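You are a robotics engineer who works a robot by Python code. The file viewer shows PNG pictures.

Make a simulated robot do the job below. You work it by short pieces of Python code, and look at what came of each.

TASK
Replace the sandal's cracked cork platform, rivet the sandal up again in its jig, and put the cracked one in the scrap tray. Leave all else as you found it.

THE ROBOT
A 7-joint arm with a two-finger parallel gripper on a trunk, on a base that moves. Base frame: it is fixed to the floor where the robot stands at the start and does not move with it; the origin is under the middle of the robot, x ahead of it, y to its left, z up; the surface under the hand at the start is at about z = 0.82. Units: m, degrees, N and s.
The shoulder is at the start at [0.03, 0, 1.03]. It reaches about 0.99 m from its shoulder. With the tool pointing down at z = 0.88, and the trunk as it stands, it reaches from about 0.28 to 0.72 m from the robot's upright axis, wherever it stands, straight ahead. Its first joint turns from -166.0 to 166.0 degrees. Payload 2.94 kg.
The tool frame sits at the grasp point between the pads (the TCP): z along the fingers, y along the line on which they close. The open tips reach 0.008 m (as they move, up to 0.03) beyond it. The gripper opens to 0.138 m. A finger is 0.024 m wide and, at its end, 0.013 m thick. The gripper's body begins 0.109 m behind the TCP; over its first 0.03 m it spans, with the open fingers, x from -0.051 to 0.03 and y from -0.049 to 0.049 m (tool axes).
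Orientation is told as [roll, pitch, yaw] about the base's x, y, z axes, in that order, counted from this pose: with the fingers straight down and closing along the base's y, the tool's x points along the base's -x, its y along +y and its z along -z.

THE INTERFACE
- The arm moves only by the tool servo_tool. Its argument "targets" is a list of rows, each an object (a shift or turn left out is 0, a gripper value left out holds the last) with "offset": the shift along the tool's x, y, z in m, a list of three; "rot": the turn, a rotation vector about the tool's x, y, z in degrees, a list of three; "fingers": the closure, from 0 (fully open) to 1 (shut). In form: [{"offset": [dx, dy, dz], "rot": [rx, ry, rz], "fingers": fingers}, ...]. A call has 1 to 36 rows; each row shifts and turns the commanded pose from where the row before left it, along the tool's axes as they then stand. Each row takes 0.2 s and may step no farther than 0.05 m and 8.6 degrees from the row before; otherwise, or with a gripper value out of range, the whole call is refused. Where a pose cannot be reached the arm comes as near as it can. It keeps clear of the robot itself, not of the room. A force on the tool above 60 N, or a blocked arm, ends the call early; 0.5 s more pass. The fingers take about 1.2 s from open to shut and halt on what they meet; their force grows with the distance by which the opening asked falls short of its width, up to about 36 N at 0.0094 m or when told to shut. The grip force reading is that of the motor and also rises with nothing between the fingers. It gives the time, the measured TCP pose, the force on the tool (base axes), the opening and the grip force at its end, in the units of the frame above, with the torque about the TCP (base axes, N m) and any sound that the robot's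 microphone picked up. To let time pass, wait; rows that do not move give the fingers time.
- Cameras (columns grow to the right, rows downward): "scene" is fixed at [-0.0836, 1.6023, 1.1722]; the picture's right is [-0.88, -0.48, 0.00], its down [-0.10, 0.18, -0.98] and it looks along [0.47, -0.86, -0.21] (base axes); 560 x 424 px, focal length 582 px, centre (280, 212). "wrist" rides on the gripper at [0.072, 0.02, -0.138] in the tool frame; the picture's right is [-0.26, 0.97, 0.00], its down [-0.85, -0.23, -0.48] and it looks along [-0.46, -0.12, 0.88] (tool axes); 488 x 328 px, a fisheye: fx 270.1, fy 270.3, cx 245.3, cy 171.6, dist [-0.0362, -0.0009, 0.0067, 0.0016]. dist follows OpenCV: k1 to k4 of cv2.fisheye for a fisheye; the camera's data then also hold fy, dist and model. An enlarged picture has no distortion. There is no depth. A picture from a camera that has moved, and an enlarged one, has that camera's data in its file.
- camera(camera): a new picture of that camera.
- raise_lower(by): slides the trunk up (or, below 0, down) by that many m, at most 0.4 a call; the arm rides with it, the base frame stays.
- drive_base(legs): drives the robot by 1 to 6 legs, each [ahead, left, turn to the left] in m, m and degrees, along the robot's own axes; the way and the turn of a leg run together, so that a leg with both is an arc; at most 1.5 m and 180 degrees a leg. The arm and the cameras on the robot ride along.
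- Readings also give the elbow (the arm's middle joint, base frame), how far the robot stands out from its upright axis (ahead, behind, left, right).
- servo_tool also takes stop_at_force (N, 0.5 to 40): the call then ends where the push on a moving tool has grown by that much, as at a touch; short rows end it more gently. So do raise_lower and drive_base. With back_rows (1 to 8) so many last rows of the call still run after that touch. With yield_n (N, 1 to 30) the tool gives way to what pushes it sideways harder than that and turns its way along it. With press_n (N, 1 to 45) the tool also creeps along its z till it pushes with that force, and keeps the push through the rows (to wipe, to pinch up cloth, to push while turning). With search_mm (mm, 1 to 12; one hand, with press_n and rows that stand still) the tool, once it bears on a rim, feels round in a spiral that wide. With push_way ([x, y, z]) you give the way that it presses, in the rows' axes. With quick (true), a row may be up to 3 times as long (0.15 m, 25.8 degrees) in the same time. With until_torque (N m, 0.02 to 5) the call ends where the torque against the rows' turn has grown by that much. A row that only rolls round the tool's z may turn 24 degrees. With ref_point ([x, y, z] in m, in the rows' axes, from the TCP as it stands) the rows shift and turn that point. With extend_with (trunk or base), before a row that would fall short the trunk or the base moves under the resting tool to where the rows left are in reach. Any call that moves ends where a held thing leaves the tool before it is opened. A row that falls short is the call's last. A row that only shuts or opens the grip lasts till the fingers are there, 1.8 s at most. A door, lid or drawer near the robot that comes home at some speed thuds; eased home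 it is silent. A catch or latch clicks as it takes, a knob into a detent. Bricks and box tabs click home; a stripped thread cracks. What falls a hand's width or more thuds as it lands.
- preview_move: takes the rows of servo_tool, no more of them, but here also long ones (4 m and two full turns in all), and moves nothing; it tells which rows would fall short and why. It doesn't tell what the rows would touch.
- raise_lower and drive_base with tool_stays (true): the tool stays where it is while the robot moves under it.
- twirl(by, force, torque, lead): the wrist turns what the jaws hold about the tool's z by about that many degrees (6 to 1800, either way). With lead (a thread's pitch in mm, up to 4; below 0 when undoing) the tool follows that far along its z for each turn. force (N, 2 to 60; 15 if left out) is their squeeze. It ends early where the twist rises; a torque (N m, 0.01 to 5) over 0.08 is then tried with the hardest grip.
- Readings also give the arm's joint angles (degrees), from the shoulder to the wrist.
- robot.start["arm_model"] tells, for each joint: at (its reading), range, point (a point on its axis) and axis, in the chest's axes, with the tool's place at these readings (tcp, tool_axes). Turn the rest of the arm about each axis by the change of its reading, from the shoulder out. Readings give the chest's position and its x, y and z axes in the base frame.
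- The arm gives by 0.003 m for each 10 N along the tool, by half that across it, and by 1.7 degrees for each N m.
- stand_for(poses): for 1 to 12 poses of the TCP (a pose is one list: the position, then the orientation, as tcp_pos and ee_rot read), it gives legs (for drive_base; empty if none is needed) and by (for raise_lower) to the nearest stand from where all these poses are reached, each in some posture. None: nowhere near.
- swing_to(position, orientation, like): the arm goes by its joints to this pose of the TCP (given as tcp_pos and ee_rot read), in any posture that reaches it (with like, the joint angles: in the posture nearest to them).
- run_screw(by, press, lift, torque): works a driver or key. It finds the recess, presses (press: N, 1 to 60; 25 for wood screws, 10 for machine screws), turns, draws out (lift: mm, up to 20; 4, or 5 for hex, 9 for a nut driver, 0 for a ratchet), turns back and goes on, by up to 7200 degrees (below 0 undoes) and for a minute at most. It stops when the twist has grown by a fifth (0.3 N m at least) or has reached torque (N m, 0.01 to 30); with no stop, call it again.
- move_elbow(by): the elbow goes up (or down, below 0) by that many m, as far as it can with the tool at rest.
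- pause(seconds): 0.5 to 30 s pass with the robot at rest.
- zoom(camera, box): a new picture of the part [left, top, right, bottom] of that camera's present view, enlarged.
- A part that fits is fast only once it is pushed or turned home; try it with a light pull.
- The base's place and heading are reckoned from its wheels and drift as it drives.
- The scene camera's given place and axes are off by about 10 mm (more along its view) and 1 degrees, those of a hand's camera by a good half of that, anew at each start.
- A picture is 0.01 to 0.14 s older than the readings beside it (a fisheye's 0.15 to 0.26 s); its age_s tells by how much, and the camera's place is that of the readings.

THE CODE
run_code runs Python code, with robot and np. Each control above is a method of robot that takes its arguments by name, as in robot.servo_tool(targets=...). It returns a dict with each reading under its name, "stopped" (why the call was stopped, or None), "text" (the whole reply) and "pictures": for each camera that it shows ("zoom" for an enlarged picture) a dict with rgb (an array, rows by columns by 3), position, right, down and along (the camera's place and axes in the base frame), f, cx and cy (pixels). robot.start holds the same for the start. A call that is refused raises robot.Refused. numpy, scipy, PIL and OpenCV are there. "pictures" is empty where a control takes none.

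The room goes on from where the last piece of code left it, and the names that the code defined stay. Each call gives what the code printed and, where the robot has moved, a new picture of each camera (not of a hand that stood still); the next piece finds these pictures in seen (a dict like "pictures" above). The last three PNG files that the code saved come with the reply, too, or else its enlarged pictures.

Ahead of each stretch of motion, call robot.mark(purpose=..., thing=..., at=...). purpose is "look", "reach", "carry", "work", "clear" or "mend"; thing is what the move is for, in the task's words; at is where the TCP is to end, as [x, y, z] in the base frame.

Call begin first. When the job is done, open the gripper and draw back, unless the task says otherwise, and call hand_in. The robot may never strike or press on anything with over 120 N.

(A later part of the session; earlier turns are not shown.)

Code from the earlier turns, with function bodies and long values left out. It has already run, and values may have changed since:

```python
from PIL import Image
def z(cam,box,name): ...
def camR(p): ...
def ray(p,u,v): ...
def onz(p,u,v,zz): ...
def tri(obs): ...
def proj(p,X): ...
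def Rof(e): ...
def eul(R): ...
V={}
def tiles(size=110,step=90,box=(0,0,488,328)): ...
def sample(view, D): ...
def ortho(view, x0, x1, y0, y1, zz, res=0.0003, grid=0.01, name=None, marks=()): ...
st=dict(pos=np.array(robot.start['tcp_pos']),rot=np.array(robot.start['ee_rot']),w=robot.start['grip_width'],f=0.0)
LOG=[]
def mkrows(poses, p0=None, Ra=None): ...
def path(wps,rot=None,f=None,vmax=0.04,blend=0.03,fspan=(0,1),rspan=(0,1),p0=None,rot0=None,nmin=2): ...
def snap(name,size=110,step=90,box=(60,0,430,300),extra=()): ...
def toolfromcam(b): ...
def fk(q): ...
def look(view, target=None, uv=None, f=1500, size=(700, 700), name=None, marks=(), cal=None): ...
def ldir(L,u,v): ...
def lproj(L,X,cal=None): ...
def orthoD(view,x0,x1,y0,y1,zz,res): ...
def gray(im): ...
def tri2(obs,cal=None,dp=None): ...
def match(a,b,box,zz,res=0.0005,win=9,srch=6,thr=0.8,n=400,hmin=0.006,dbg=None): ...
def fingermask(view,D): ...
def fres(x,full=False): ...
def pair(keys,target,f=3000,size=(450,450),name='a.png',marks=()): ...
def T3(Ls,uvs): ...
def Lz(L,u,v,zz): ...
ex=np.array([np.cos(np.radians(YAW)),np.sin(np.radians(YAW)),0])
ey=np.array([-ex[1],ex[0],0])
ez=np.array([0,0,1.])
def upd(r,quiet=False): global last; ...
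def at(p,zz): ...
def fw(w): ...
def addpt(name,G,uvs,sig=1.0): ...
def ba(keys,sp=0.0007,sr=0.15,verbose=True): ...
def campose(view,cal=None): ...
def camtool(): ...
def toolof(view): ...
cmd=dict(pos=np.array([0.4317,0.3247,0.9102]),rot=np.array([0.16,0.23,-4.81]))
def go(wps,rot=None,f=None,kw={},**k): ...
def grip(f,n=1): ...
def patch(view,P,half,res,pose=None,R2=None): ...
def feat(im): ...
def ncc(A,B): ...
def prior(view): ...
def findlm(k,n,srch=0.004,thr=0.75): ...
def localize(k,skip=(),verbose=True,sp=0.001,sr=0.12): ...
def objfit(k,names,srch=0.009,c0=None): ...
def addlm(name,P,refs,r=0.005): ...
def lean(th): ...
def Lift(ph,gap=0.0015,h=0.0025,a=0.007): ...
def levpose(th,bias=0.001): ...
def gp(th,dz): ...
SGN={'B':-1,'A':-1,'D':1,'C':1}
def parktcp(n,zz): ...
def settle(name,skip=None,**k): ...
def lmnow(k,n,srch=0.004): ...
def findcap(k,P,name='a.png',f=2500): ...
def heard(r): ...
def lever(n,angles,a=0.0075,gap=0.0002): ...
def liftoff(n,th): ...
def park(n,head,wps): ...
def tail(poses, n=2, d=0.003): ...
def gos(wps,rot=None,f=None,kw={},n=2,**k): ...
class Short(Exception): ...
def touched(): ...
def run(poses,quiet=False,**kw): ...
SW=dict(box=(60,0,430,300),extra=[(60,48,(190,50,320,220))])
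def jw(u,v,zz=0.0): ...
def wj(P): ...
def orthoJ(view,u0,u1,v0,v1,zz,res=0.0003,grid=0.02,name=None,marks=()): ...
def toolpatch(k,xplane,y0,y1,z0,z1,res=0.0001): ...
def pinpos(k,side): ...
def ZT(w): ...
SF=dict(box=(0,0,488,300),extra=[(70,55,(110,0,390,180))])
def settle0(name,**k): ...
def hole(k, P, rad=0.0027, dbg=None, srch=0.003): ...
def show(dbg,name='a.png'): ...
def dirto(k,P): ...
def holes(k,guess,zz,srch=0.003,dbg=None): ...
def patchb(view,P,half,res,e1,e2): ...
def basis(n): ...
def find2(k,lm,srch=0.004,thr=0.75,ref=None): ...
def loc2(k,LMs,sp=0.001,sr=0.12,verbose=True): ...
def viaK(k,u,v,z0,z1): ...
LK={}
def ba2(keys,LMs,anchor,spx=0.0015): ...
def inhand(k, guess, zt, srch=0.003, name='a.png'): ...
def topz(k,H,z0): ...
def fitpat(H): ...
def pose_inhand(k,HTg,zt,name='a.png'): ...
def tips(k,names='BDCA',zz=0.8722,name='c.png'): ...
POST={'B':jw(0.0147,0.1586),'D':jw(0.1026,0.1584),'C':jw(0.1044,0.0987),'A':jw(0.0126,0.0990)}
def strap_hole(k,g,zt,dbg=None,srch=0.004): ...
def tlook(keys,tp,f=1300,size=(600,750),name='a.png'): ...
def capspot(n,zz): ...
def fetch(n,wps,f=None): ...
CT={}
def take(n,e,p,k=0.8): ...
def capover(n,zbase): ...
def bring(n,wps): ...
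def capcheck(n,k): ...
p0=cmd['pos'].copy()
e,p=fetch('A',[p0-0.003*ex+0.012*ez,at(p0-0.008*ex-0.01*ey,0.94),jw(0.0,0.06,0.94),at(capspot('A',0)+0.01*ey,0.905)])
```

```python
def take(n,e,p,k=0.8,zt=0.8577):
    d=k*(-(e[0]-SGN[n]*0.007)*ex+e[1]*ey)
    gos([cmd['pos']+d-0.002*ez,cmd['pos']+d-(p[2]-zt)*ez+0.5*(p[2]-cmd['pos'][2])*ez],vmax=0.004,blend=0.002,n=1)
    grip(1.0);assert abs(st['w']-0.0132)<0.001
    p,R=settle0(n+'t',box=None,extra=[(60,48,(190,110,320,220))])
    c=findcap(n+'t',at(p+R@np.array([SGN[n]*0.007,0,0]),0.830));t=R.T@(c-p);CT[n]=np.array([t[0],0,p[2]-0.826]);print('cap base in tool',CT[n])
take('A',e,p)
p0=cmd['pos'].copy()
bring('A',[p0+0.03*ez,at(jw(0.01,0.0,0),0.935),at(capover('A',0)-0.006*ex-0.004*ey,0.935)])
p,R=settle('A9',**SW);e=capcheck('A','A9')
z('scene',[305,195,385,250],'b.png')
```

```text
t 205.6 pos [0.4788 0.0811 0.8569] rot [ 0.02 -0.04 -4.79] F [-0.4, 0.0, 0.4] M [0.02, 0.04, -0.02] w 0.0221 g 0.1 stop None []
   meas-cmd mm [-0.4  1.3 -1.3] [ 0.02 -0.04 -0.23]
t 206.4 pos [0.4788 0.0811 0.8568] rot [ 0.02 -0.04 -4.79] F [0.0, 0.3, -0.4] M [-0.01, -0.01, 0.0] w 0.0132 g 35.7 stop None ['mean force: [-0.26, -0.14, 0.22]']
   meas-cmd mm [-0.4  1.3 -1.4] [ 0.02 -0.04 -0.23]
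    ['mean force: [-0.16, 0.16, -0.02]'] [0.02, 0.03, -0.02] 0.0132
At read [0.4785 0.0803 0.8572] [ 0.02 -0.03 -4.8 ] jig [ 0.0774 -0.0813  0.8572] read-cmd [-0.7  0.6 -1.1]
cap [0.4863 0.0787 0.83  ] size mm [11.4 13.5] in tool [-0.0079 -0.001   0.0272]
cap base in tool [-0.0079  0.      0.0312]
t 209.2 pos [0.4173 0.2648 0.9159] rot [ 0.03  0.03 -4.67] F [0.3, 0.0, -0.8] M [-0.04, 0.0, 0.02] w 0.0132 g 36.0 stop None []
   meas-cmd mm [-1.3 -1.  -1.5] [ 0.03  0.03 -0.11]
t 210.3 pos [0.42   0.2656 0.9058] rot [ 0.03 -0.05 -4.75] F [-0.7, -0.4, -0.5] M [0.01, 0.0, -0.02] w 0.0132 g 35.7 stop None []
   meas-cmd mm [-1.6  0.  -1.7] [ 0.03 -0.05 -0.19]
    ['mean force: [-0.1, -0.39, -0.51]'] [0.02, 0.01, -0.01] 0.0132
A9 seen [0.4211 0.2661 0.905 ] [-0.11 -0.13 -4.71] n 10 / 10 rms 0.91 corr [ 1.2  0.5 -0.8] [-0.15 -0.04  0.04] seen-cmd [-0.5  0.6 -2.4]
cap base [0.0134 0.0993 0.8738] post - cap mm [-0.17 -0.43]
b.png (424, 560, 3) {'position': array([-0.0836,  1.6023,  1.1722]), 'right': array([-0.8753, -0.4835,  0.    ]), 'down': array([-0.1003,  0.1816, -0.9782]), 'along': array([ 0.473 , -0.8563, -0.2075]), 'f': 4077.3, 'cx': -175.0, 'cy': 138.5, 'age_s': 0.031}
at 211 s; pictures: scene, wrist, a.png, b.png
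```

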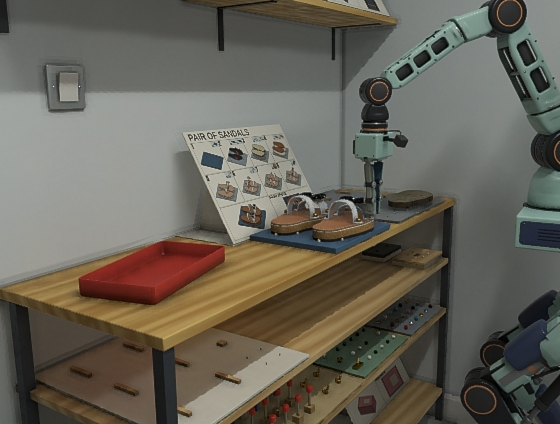

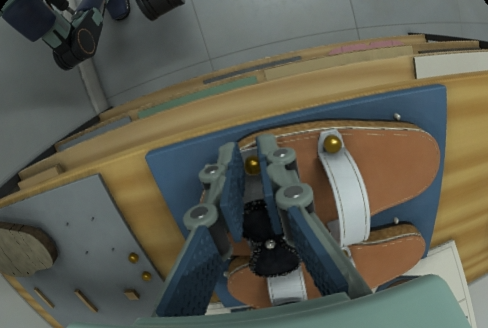

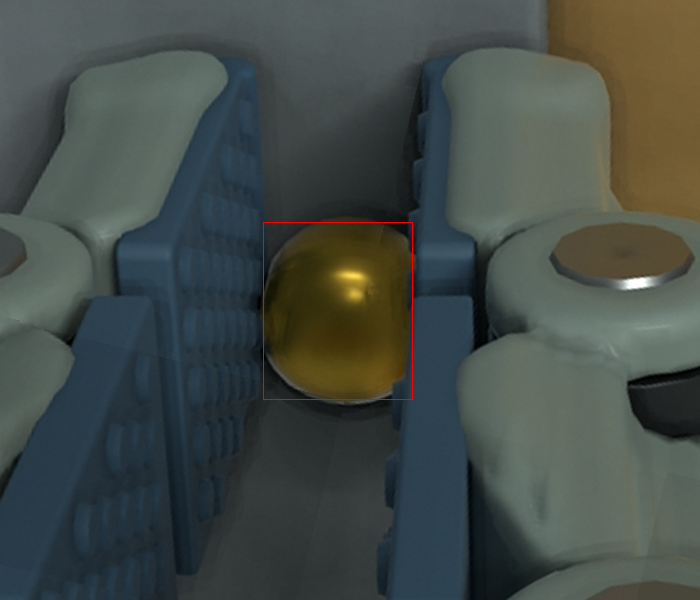

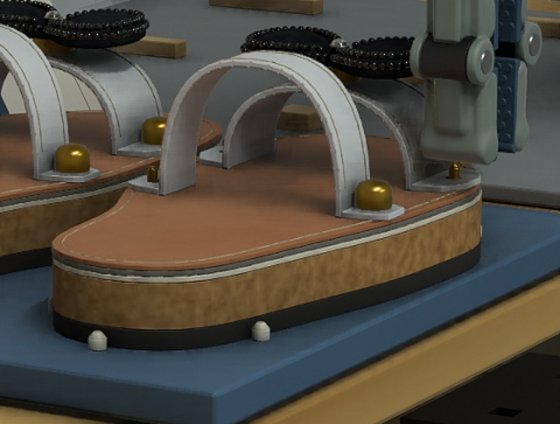

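```python
robot.mark(purpose='work',thing='rivet cap',at=list(capover('A',0.8645)))
d=e[0]*ex+e[1]*ey
r=go([cmd['pos']+d-0.001*ez,cmd['pos']+d-0.011*ez],vmax=0.002,blend=0.001,kw=dict(stop_at_force=6))
p,R=settle('A10',**SW);e=capcheck('A','A10')
z('scene',[305,195,385,250],'b.png')
```

```text
t 212.7 pos [0.4206 0.2652 0.8962] rot [ 0.01 -0.11 -4.76] F [1.3, -1.8, 3.5] M [-0.05, -0.04, -0.03] w 0.0132 g 35.9 stop None []
   meas-cmd mm [-0.8  0.1 -0.2] [ 0.01 -0.11 -0.2 ]
    ['mean force: [0.07, -1.2, 2.38]'] [0.0, -0.04, 0.0] 0.0132
A10 seen [0.4213 0.2661 0.896 ] [-0.16 -0.21 -4.75] n 10 / 10 rms 0.88 corr [ 0.8  0.8 -0.2] [-0.14 -0.06  0.01] seen-cmd [-0.1  1.  -0.4]
cap base [0.0136 0.0992 0.8648] post - cap mm [-0.36 -0.4 ]
b.png (424, 560, 3) {'position': array([-0.0836,  1.6023,  1.1722]), 'right': array([-0.8753, -0.4835,  0.    ]), 'down': array([-0.1003,  0.1816, -0.9782]), 'along': array([ 0.473 , -0.8563, -0.2075]), 'f': 4077.3, 'cx': -175.0, 'cy': 138.5, 'age_s': 0.032}
at 213 s; pictures: scene, wrist, b.png
```

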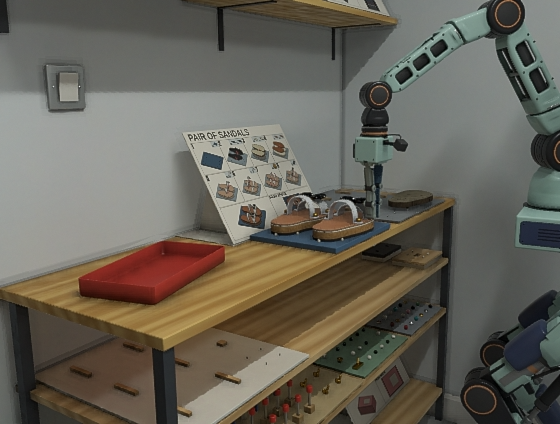

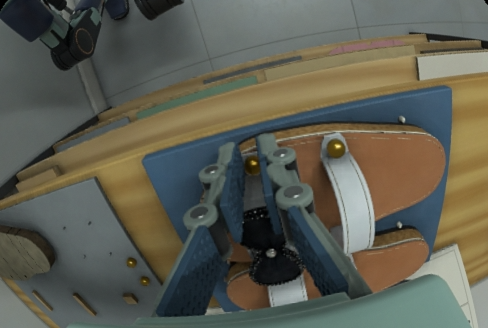

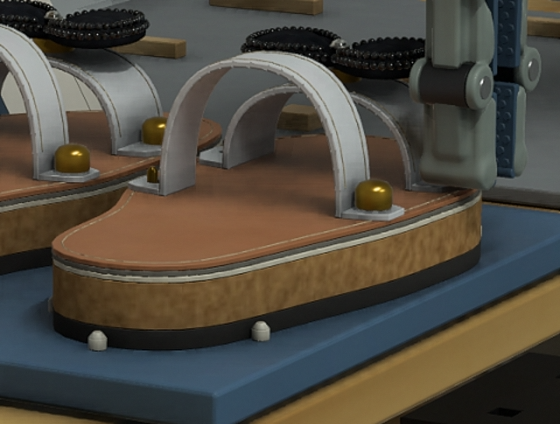

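```python
def press(first=0.0028,nmax=3):
    for i in range(nmax):
        r=gos([cmd['pos']-(first if i==0 else 0.0015)*ez],vmax=0.0015,n=3)
        if heard(r): return True
        if r['wrist_force'][2]>18: break
    return False
print(press())
z('scene',[305,195,385,250],'b.png')
```

```text
t 214.3 pos [0.422  0.2661 0.8961] rot [ 0.12 -0.27 -4.77] F [-1.8, 0.1, 6.5] M [0.0, 0.02, -0.03] w 0.0132 g 35.8 stop None ['mean force: [-0.69, -0.99, 8.45]', 'heard: snap']
   meas-cmd mm [0.7 1.  2.5] [ 0.12 -0.27 -0.21]
True
b.png (424, 560, 3) {'position': array([-0.0836,  1.6023,  1.1722]), 'right': array([-0.8753, -0.4835,  0.    ]), 'down': array([-0.1003,  0.1816, -0.9782]), 'along': array([ 0.473 , -0.8563, -0.2075]), 'f': 4077.3, 'cx': -175.0, 'cy': 138.5, 'age_s': 0.041}
at 214 s; pictures: scene, wrist, b.png
```

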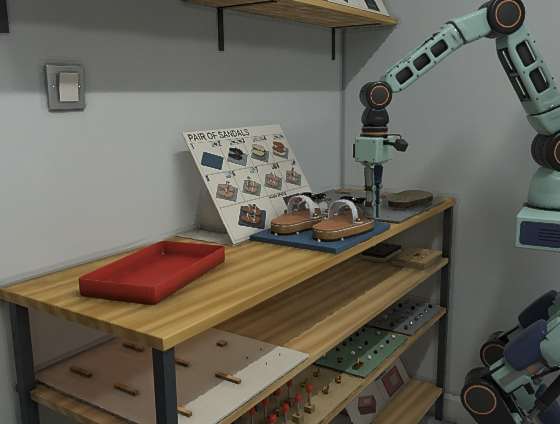

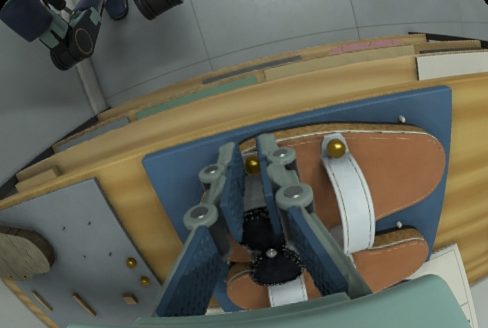

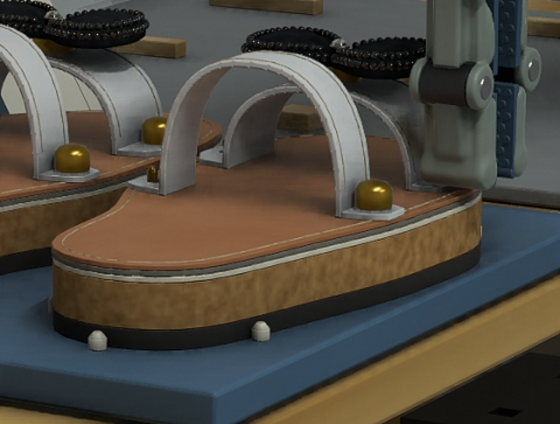

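```python
robot.mark(purpose='clear',thing='rivet cap',at=[0.415,0.26,0.93])
gos([cmd['pos']+0.0037*ez],vmax=0.002,n=1)
grip(fw(0.022))
p0=cmd['pos'].copy()
e,p=fetch('D',[p0-0.003*ex+0.012*ez,at(p0-0.007*ex-0.005*ey,0.94),jw(0.03,0.02,0.94),at(capspot('D',0)+0.01*ey-0.005*ex,0.905)])
print(e,p)
z('scene',[305,195,385,250],'b.png')
```

```text
t 215.0 pos [0.4207 0.2663 0.8965] rot [ 0.   -0.11 -4.76] F [0.6, -0.1, 0.3] M [0.01, -0.04, -0.01] w 0.0132 g 35.9 stop None []
   meas-cmd mm [-0.7  1.1 -0.8] [ 0.   -0.11 -0.2 ]
t 215.6 pos [0.4205 0.2664 0.8968] rot [ 0.02 -0.11 -4.76] F [0.1, -0.5, 0.4] M [0.01, 0.03, 0.0] w 0.0218 g 0.1 stop None ['mean force: [-0.09, 0.24, 0.31]']
   meas-cmd mm [-0.9  1.3 -0.5] [ 0.02 -0.11 -0.2 ]
t 217.8 pos [0.5298 0.0737 0.8751] rot [ 0.08 -0.01 -4.71] F [0.2, 0.4, 0.1] M [-0.01, -0.02, 0.04] w 0.0218 g 0.1 stop None []
   meas-cmd mm [ 0.5 -1.6  0.1] [ 0.08 -0.01 -0.15]
t 218.7 pos [0.529  0.074  0.8677] rot [ 0.01 -0.06 -4.8 ] F [0.1, -0.7, 1.0] M [0.0, -0.04, 0.01] w 0.0218 g 0.1 stop None []
   meas-cmd mm [-0.4 -1.2 -0.3] [ 0.01 -0.06 -0.24]
    ['mean force: [0.03, 0.04, 0.03]'] [0.03, 0.01, -0.01] 0.0218
Df read [0.529  0.0748 0.8677] [ 0.01 -0.04 -4.81] jig [ 0.1282 -0.0828  0.8677] read-cmd [-0.4 -0.5 -0.3]
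cap [0.5229 0.0753 0.83  ] size mm [12.9 13.1] in tool [0.0062 0.     0.0377]
[0.0062 0.     0.0377] [0.529  0.0748 0.8677]
b.png (424, 560, 3) {'position': array([-0.0836,  1.6023,  1.1722]), 'right': array([-0.8753, -0.4835,  0.    ]), 'down': array([-0.1003,  0.1816, -0.9782]), 'along': array([ 0.473 , -0.8563, -0.2075]), 'f': 4077.3, 'cx': -175.0, 'cy': 138.5, 'age_s': 0.032}
at 219 s; pictures: scene, wrist, a.png, b.png
```

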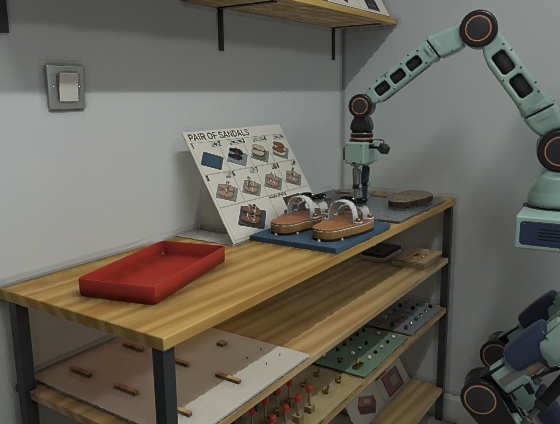

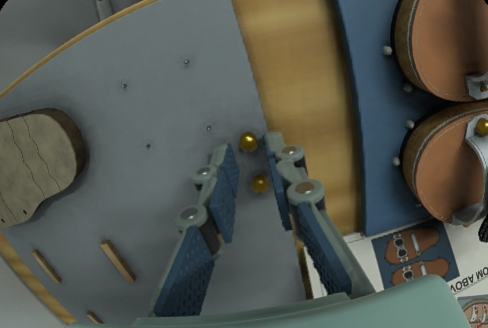

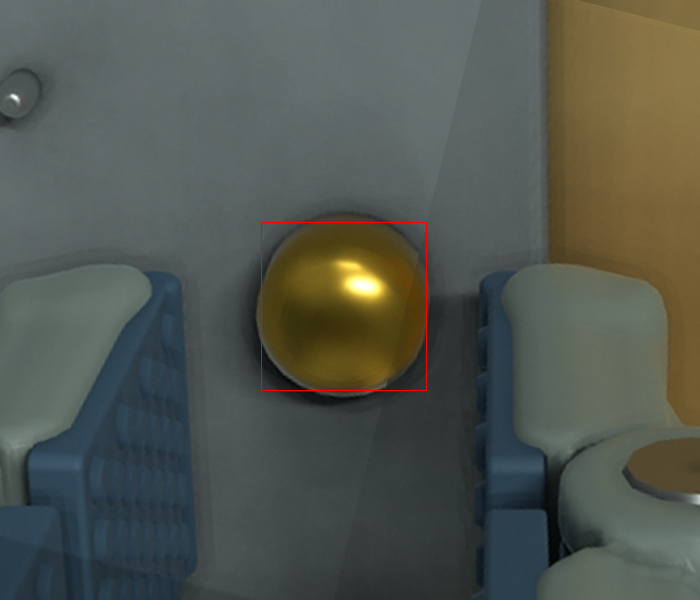

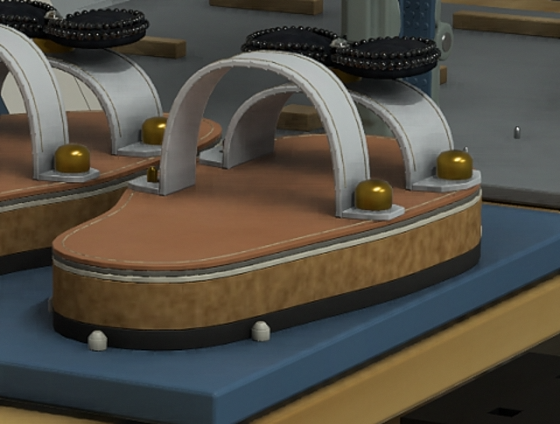

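```python
take('D',e,p)
p0=cmd['pos'].copy()
o=capover('D',0)+0.0036*ex
print(o)
bring('D',[p0+0.035*ez,at(o-0.15*ey,0.965),at(o,0.965)])
p,R=settle('D9',**SF);e=capcheck('D','D9')
loc2('D9',LK);e2=capcheck('D','D9')
z('scene',[305,195,385,250],'b.png')
```

```text
t 220.4 pos [0.529  0.075  0.8579] rot [ 0.06 -0.09 -4.75] F [0.0, 0.0, -0.7] M [0.0, 0.03, 0.02] w 0.0218 g 0.1 stop None []
   meas-cmd mm [-1.  -0.2  0. ] [ 0.06 -0.09 -0.19]
t 221.2 pos [0.529  0.0753 0.8579] rot [ 0.06 -0.1  -4.74] F [0.4, -0.2, 0.5] M [0.01, -0.03, -0.02] w 0.0132 g 35.9 stop None ['mean force: [-0.21, -0.21, 0.04]']
   meas-cmd mm [-1.1  0.1  0.1] [ 0.06 -0.1  -0.18]
    ['mean force: [0.12, -0.23, -0.23]'] [-0.03, -0.02, -0.01] 0.0132
Dt read [0.5291 0.0744 0.8577] [ 0.06 -0.1  -4.74] jig [ 0.1284 -0.0832  0.8577] read-cmd [-0.9 -0.9 -0.2]
cap [0.523  0.0744 0.83  ] size mm [12.3 13.2] in tool [ 0.0061 -0.0005  0.0277]
cap base in tool [0.0061 0.     0.0317]
[0.5331 0.3165 0.0317]
t 224.4 pos [0.5321 0.3171 0.9167] rot [ 0.12 -0.07 -4.69] F [0.1, 0.2, 0.0] M [0.02, 0.0, 0.03] w 0.0132 g 35.7 stop None []
   meas-cmd mm [-1.   0.6 -1.1] [ 0.12 -0.07 -0.13]
t 225.5 pos [0.5301 0.3152 0.9089] rot [ 0.05 -0.16 -4.77] F [-0.7, -0.5, 0.4] M [0.0, -0.01, 0.0] w 0.0132 g 35.6 stop None []
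   meas-cmd mm [-0.1 -1.6  1. ] [ 0.05 -0.16 -0.21]
    ['mean force: [0.18, -0.15, -0.07]'] [-0.02, 0.0, 0.0] 0.0132
D9 seen [0.5292 0.3165 0.9082] [ 0.12 -0.14 -4.67] n 8 / 9 rms 0.64 corr [-0.8  1.2 -0.9] [0.08 0.   0.08] seen-cmd [-0.9 -0.3  0.3]
cap base [0.1031 0.1582 0.8765] post - cap mm [0.23 0.26]
D9 jig [0.1103 0.1578 0.9067] [-0.04 -0.19 -4.77] n 10 / 11 rms 0.54 corr [ 0.3  0.7 -2.4] [-0.08 -0.03 -0.01]
cap base [0.1042 0.1578 0.875 ] post - cap mm [-0.9   0.74]
b.png (424, 560, 3) {'position': array([-0.0836,  1.6023,  1.1722]), 'right': array([-0.8753, -0.4835,  0.    ]), 'down': array([-0.1003,  0.1816, -0.9782]), 'along': array([ 0.473 , -0.8563, -0.2075]), 'f': 4077.3, 'cx': -175.0, 'cy': 138.5, 'age_s': 0.04}
at 226 s; pictures: scene, wrist, a.png, b.png
```

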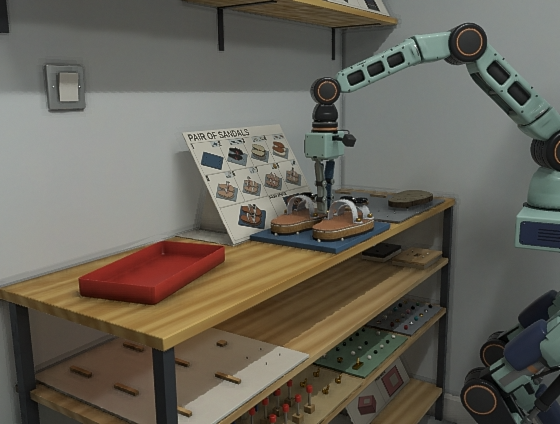

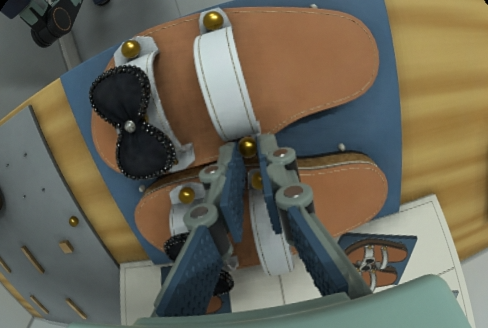

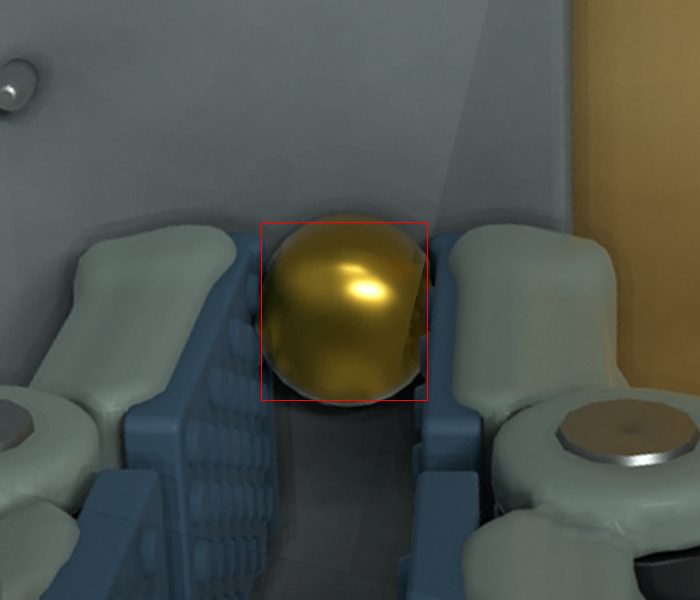

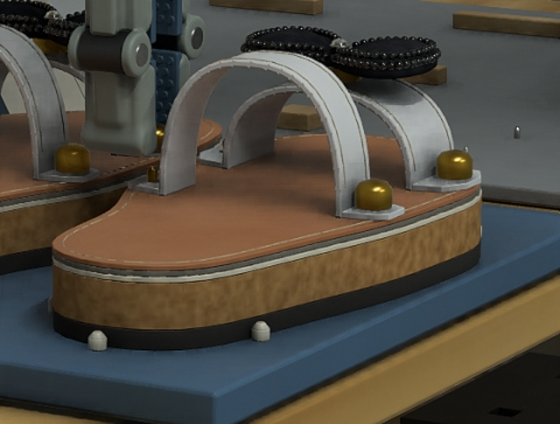

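```python
L=look(V['D9'],target=at(POST['D'],0.872),f=2000,size=(800,700));Image.fromarray(L['im']).save('a.png')
tips('D9','BAC',zz=0.8705)
```

```text
at 226 s; pictures: a.png, c.png
```

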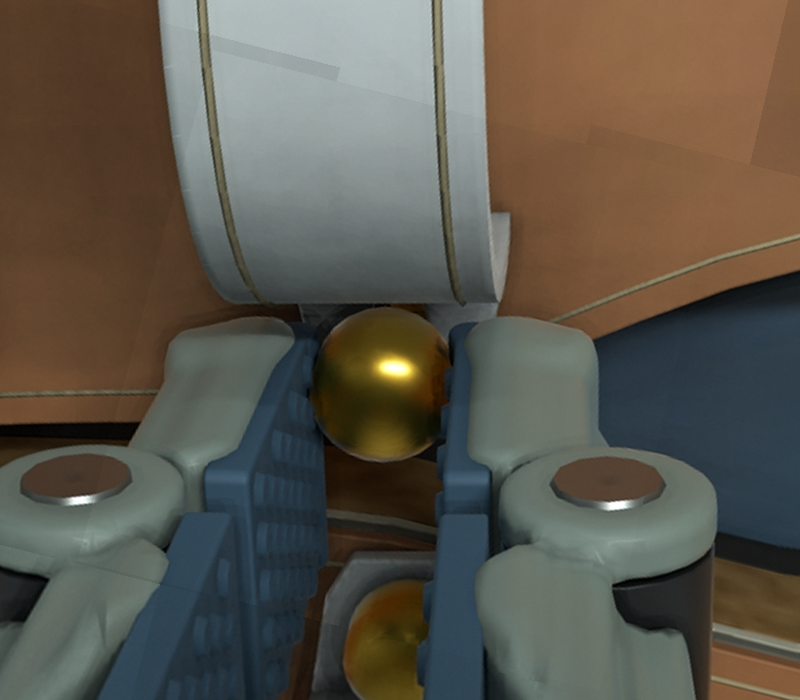

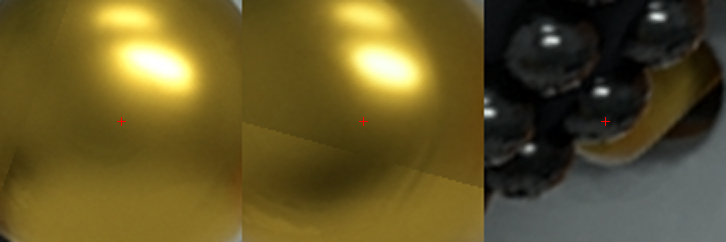

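```python
robot.mark(purpose='work',thing='rivet cap',at=list(capover('D',0.8645)))
em=(e+e2)/2
d=em[0]*ex+em[1]*ey
r=go([cmd['pos']+d-0.001*ez,cmd['pos']+d-0.0118*ez],vmax=0.002,blend=0.001,kw=dict(stop_at_force=6))
p,R=settle('D10',**SF);e=capcheck('D','D10')
loc2('D10',LK);e2=capcheck('D','D10')
z('scene',[305,195,385,250],'b.png')
```

```text
t 227.8 pos [0.5285 0.317  0.895 ] rot [ 0.   -0.03 -4.73] F [0.8, -1.3, 0.9] M [0.0, -0.02, 0.0] w 0.0132 g 36.2 stop None []
   meas-cmd mm [-1.4 -0.2 -1. ] [ 0.   -0.03 -0.17]
    ['mean force: [0.92, -0.54, 0.85]'] [0.0, -0.04, 0.02] 0.0132
D10 seen [0.529  0.3176 0.8965] [ 0.09 -0.17 -4.69] n 7 / 8 rms 1.19 corr [0.6 0.5 1.6] [ 0.05 -0.15  0.04] seen-cmd [-0.8  0.3  0.4]
cap base [0.1029 0.1593 0.8648] post - cap mm [ 0.48 -0.82]
D10 jig [0.1101 0.1589 0.8955] [ 0.01 -0.09 -4.78] n 8 / 8 rms 0.33 corr [1.8 0.  0.5] [-0.02 -0.06 -0.04]
cap base [0.1041 0.1589 0.8638] post - cap mm [-0.71 -0.39]
b.png (424, 560, 3) {'position': array([-0.0836,  1.6023,  1.1722]), 'right': array([-0.8753, -0.4835,  0.    ]), 'down': array([-0.1003,  0.1816, -0.9782]), 'along': array([ 0.473 , -0.8563, -0.2075]), 'f': 4077.3, 'cx': -175.0, 'cy': 138.5, 'age_s': 0.041}
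at 228 s; pictures: scene, wrist, b.png
```

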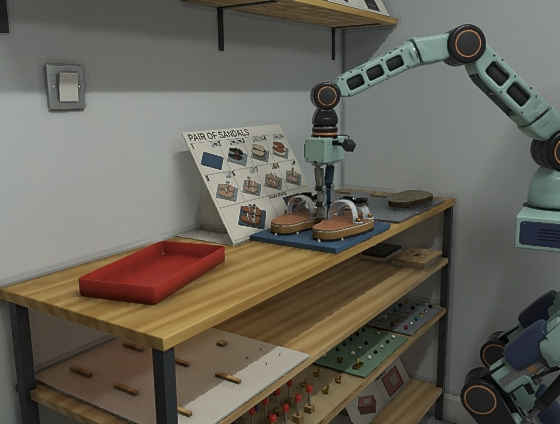

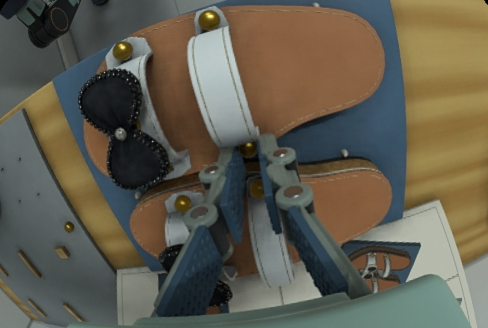

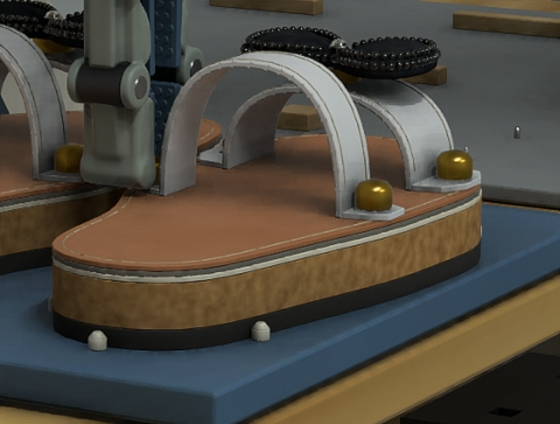

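```python
print(press(0.0035))
z('scene',[305,195,385,250],'b.png')
```

```text
t 229.9 pos [0.5283 0.3172 0.8954] rot [ 0.3  -0.18 -4.73] F [1.8, 0.5, 8.6] M [0.03, 0.03, 0.0] w 0.0132 g 36.5 stop None ['mean force: [1.87, 0.06, 7.67]']
   meas-cmd mm [-1.6 -0.1  2.8] [ 0.3  -0.18 -0.17]
t 231.0 pos [0.5297 0.3169 0.8965] rot [ 0.24 -0.33 -4.78] F [2.5, -0.8, 11.5] M [-0.02, 0.06, 0.01] w 0.0132 g 35.8 stop None ['mean force: [2.15, -1.25, 11.22]', 'heard: snap']
   meas-cmd mm [-0.1 -0.4  5.5] [ 0.24 -0.33 -0.22]
True
b.png (424, 560, 3) {'position': array([-0.0836,  1.6023,  1.1722]), 'right': array([-0.8753, -0.4835,  0.    ]), 'down': array([-0.1003,  0.1816, -0.9782]), 'along': array([ 0.473 , -0.8563, -0.2075]), 'f': 4077.3, 'cx': -175.0, 'cy': 138.5, 'age_s': 0.045}
at 231 s; pictures: scene, wrist, b.png
```

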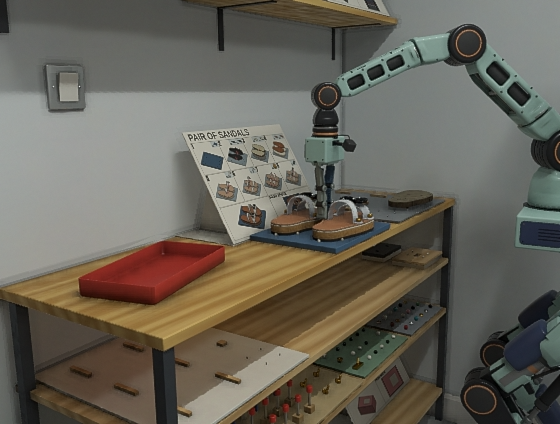

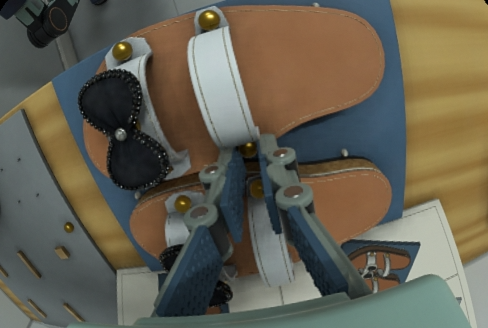

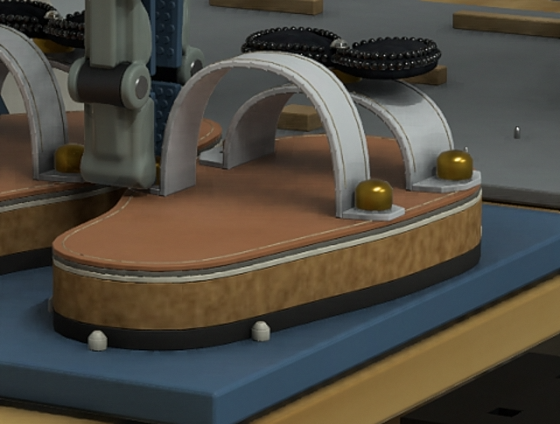

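```python
robot.mark(purpose='clear',thing='rivet cap',at=[0.533,0.317,0.965])
gos([cmd['pos']+0.006*ez+0.0005*ex],vmax=0.003,n=1)
grip(fw(0.022))
p0=cmd['pos'].copy()
e,p=fetch('C',[p0+0.003*ex+0.008*ez,at(p0+0.0035*ex,0.968),at(p0+0.01*ex-0.16*ey,0.968),at(capspot('C',0)+0.005*ey,0.915)])
print(e,p)
z('scene',[305,195,385,250],'b.png')
```

```text
t 232.1 pos [0.5287 0.3167 0.8949] rot [ 0.13 -0.15 -4.68] F [0.1, -0.6, 2.4] M [0.01, 0.02, -0.03] w 0.0132 g 35.5 stop None []
   meas-cmd mm [-1.6 -0.6 -2.1] [ 0.13 -0.15 -0.12]
t 232.7 pos [0.5285 0.316  0.8962] rot [ 0.09  0.02 -4.74] F [-1.0, -0.1, -0.2] M [-0.01, -0.02, -0.01] w 0.0218 g 0.3 stop None ['mean force: [0.32, -0.21, 1.28]']
   meas-cmd mm [-1.9 -1.2 -0.8] [ 0.09  0.02 -0.18]
t 235.4 pos [0.5647 0.072  0.8739] rot [ 0.09 -0.05 -4.74] F [-0.7, 0.4, -0.4] M [-0.01, -0.02, 0.0] w 0.0218 g 0.1 stop None []
   meas-cmd mm [ 0.2 -0.5 -1.1] [ 0.09 -0.05 -0.18]
t 236.2 pos [0.5638 0.0722 0.8659] rot [ 0.17 -0.   -4.74] F [0.7, 0.2, -0.2] M [0.01, 0.01, 0.0] w 0.0218 g 0.0 stop None []
   meas-cmd mm [-0.7 -0.3 -2.1] [ 0.17 -0.   -0.18]
    ['mean force: [0.03, -0.16, 0.46]'] [-0.01, 0.02, 0.01] 0.0218
Cf read [0.5638 0.0716 0.8667] [ 0.17 -0.   -4.74] jig [ 0.1632 -0.0832  0.8667] read-cmd [-0.7 -0.9 -1.3]
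cap [0.5583 0.0719 0.83  ] size mm [12.8 13.1] in tool [ 0.0056 -0.0003  0.0367]
[ 0.0056 -0.0003  0.0367] [0.5638 0.0716 0.8667]
b.png (424, 560, 3) {'position': array([-0.0836,  1.6023,  1.1722]), 'right': array([-0.8753, -0.4835,  0.    ]), 'down': array([-0.1003,  0.1816, -0.9782]), 'along': array([ 0.473 , -0.8563, -0.2075]), 'f': 4077.3, 'cx': -175.0, 'cy': 138.5, 'age_s': 0.033}
at 237 s; pictures: scene, wrist, a.png, b.png
```

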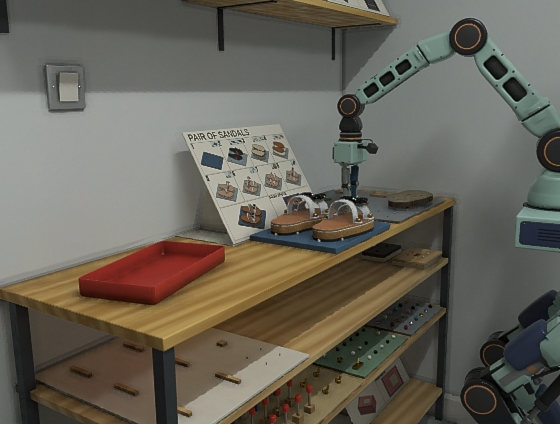

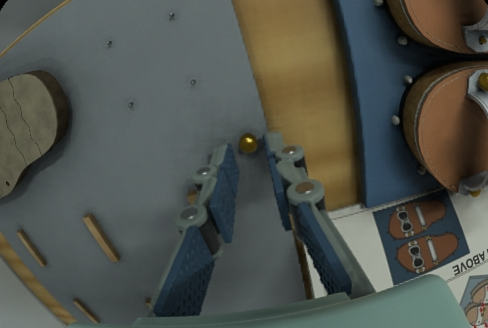

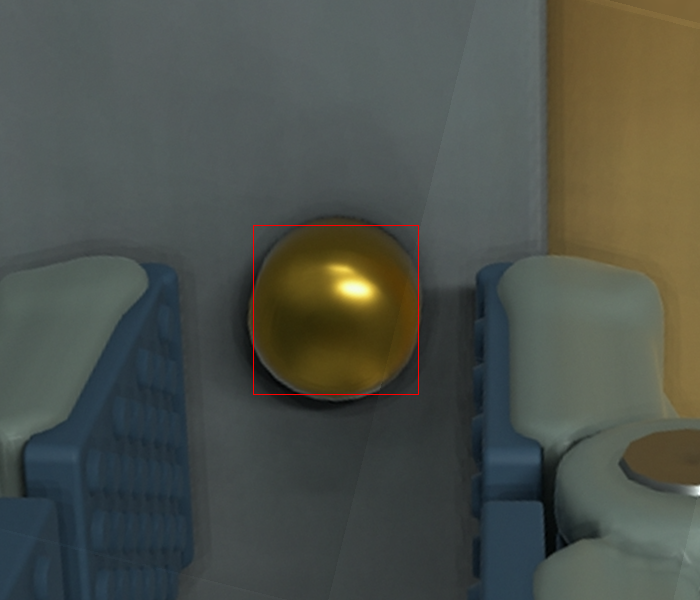

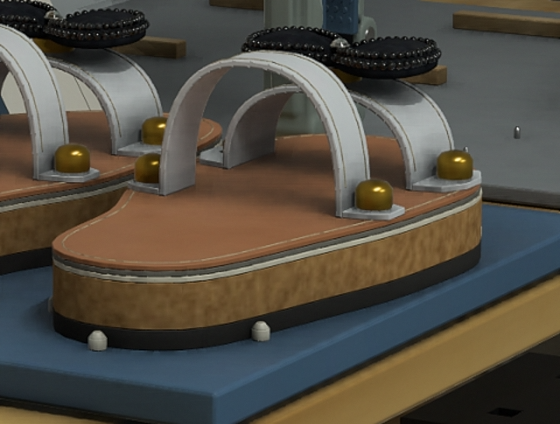

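```python
take('C',e,p,k=1.1)
p0=cmd['pos'].copy()
o=capover('C',0)+0.0036*ex
print(o)
bring('C',[p0+0.04*ez,at(o-0.10*ey,0.968),at(o,0.968)])
p,R=settle('C9',**SF);e=capcheck('C','C9')
loc2('C9',LK);e2=capcheck('C','C9')
z('scene',[305,195,385,250],'b.png')
```

```text
t 237.8 pos [0.5659 0.0712 0.8576] rot [ 0.05 -0.08 -4.74] F [0.4, 0.2, 0.7] M [-0.01, 0.0, 0.0] w 0.0218 g 0.1 stop None []
   meas-cmd mm [-0.1 -0.9 -0.8] [ 0.05 -0.08 -0.18]
t 238.6 pos [0.5659 0.0712 0.8576] rot [ 0.05 -0.08 -4.74] F [-0.3, -0.4, -0.3] M [-0.01, -0.03, -0.02] w 0.0131 g 36.2 stop None ['mean force: [-0.19, -0.09, 0.09]']
   meas-cmd mm [-0.1 -0.9 -0.8] [ 0.05 -0.08 -0.18]
    ['mean force: [-0.01, 0.31, -0.55]'] [0.02, -0.02, -0.03] 0.0131
Ct read [0.5657 0.0718 0.8573] [ 0.04 -0.08 -4.74] jig [ 0.165  -0.0829  0.8573] read-cmd [-0.3 -0.3 -1.1]
cap [0.5594 0.0719 0.83  ] size mm [12.3 13.2] in tool [ 0.0064 -0.0005  0.0273]
cap base in tool [0.0064 0.     0.0313]
[0.5305 0.2566 0.0313]
t 241.5 pos [0.5326 0.2545 0.9174] rot [ 0.01 -0.14 -4.82] F [0.6, 0.0, -0.2] M [0.0, -0.01, -0.01] w 0.0131 g 35.4 stop None []
   meas-cmd mm [ 2.1 -2.1 -0.1] [ 0.01 -0.14 -0.26]
t 242.6 pos [0.5268 0.2556 0.906 ] rot [ 0.09 -0.17 -4.72] F [-0.3, -1.6, 0.5] M [0.02, 0.04, -0.03] w 0.0131 g 35.7 stop None []
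   meas-cmd mm [-0.7 -1.2 -1.5] [ 0.09 -0.17 -0.16]
    ['mean force: [-0.05, -0.25, 0.18]'] [-0.01, -0.01, 0.0] 0.0131
C9 seen [0.5271 0.256  0.906 ] [ 0.09 -0.22 -4.77] n 11 / 11 rms 1.22 corr [ 0.3  0.5 -0.1] [-0.   -0.08 -0.06] seen-cmd [-0.4 -0.8 -1.5]
cap base [0.1056 0.0978 0.8747] post - cap mm [-0.35  0.76]
C9 jig [0.1119 0.0979 0.906 ] [-0.11 -0.35 -4.73] n 20 / 20 rms 0.49 corr [ 0.3  0.6 -0.1] [-0.21 -0.19 -0.02]
cap base [0.1057 0.0978 0.8747] post - cap mm [-0.45  0.71]
b.png (424, 560, 3) {'position': array([-0.0836,  1.6023,  1.1722]), 'right': array([-0.8753, -0.4835,  0.    ]), 'down': array([-0.1003,  0.1816, -0.9782]), 'along': array([ 0.473 , -0.8563, -0.2075]), 'f': 4077.3, 'cx': -175.0, 'cy': 138.5, 'age_s': 0.043}
at 243 s; pictures: scene, wrist, a.png, b.png
```

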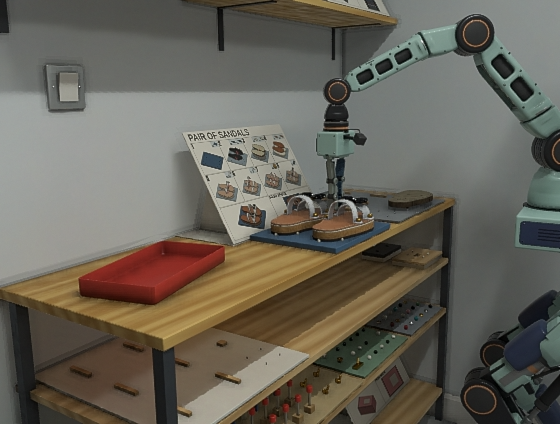

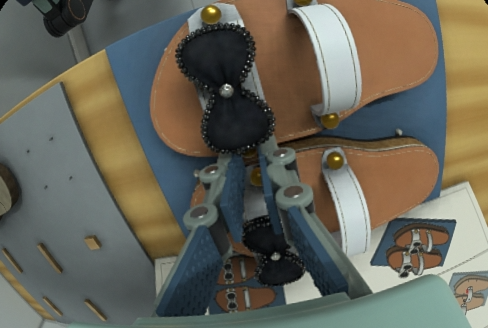

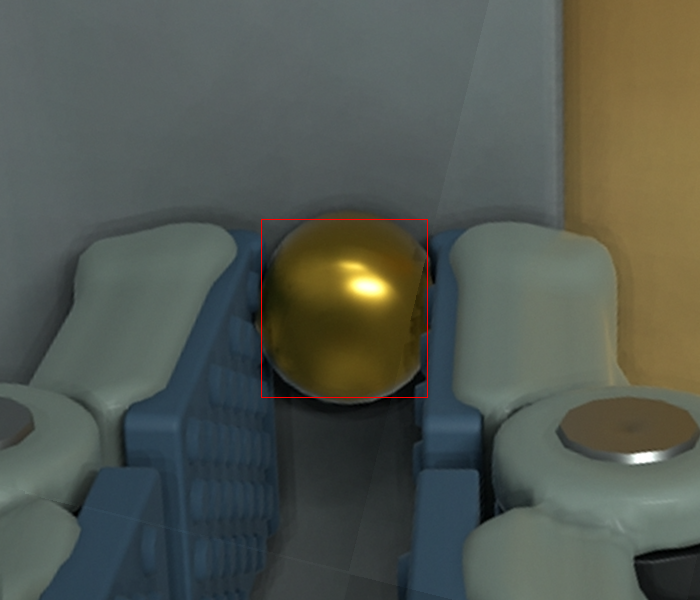

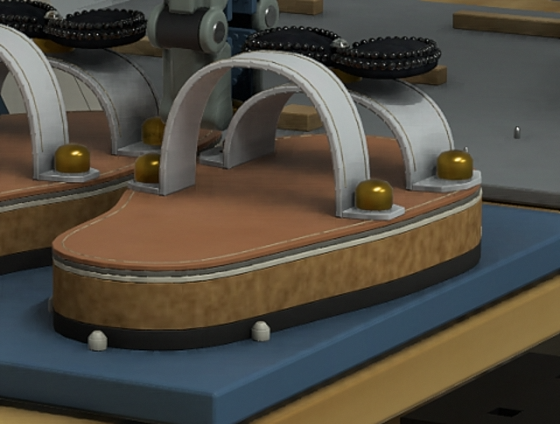

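```python
robot.mark(purpose='work',thing='rivet cap',at=list(capover('C',0.8645)))
em=(e+e2)/2
d=em[0]*ex+0.6*em[1]*ey
r=go([cmd['pos']+d-0.001*ez,cmd['pos']+d-0.0115*ez],vmax=0.002,blend=0.001,kw=dict(stop_at_force=6))
p,R=settle('C10',**SF);e=capcheck('C','C10')
loc2('C10',LK);e2=capcheck('C','C10')
z('scene',[305,195,385,250],'b.png')
```

```text
t 244.9 pos [0.5255 0.2579 0.8972] rot [ 0.28 -0.12 -4.73] F [-1.3, 1.2, 1.6] M [0.03, 0.04, -0.01] w 0.0131 g 35.4 stop None []
   meas-cmd mm [-1.6  0.6  1.2] [ 0.28 -0.12 -0.17]
    ['mean force: [-0.69, 1.39, 2.25]'] [0.05, 0.03, -0.03] 0.0131
C10 seen [0.5267 0.2563 0.896 ] [ 0.25 -0.2  -4.73] n 11 / 11 rms 1.13 corr [ 1.  -1.3 -1.1] [-0.06 -0.12  0.02] seen-cmd [-0.5 -1.   0.1]
cap base [0.1052 0.0981 0.8647] post - cap mm [0.06 0.41]
C10 jig [0.1117 0.0983 0.8957] [-0.03 -0.32 -4.75] n 18 / 18 rms 0.53 corr [ 1.3 -1.  -1.4] [-0.35 -0.21  0.  ]
cap base [0.1055 0.0983 0.8644] post - cap mm [-0.23  0.22]
b.png (424, 560, 3) {'position': array([-0.0836,  1.6023,  1.1722]), 'right': array([-0.8753, -0.4835,  0.    ]), 'down': array([-0.1003,  0.1816, -0.9782]), 'along': array([ 0.473 , -0.8563, -0.2075]), 'f': 4077.3, 'cx': -175.0, 'cy': 138.5, 'age_s': 0.044}
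at 245 s; pictures: scene, wrist, b.png
```

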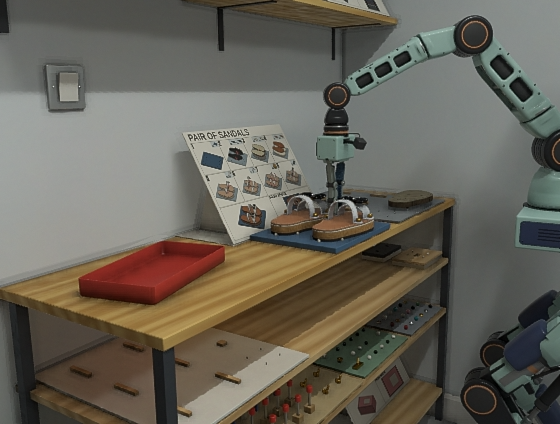

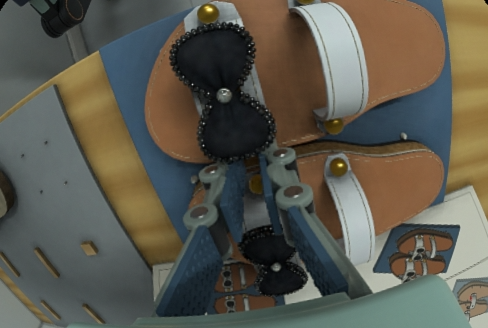

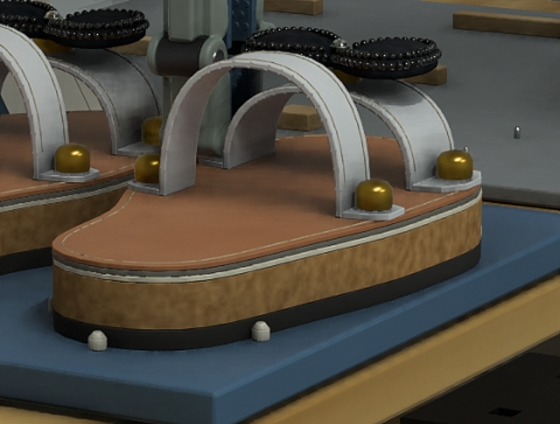

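```python
print(press(0.0038))
z('scene',[305,195,385,250],'b.png')
```

```text
t 246.9 pos [0.5257 0.2575 0.8971] rot [ 0.32 -0.14 -4.76] F [-0.4, 0.6, 6.8] M [0.0, 0.11, 0.05] w 0.0131 g 35.4 stop None ['mean force: [-0.98, 0.51, 8.45]', 'heard: snap']
   meas-cmd mm [-1.5  0.2  4.9] [ 0.32 -0.14 -0.2 ]
True
b.png (424, 560, 3) {'position': array([-0.0836,  1.6023,  1.1722]), 'right': array([-0.8753, -0.4835,  0.    ]), 'down': array([-0.1003,  0.1816, -0.9782]), 'along': array([ 0.473 , -0.8563, -0.2075]), 'f': 4077.3, 'cx': -175.0, 'cy': 138.5, 'age_s': 0.018}
at 247 s; pictures: scene, wrist, b.png
```

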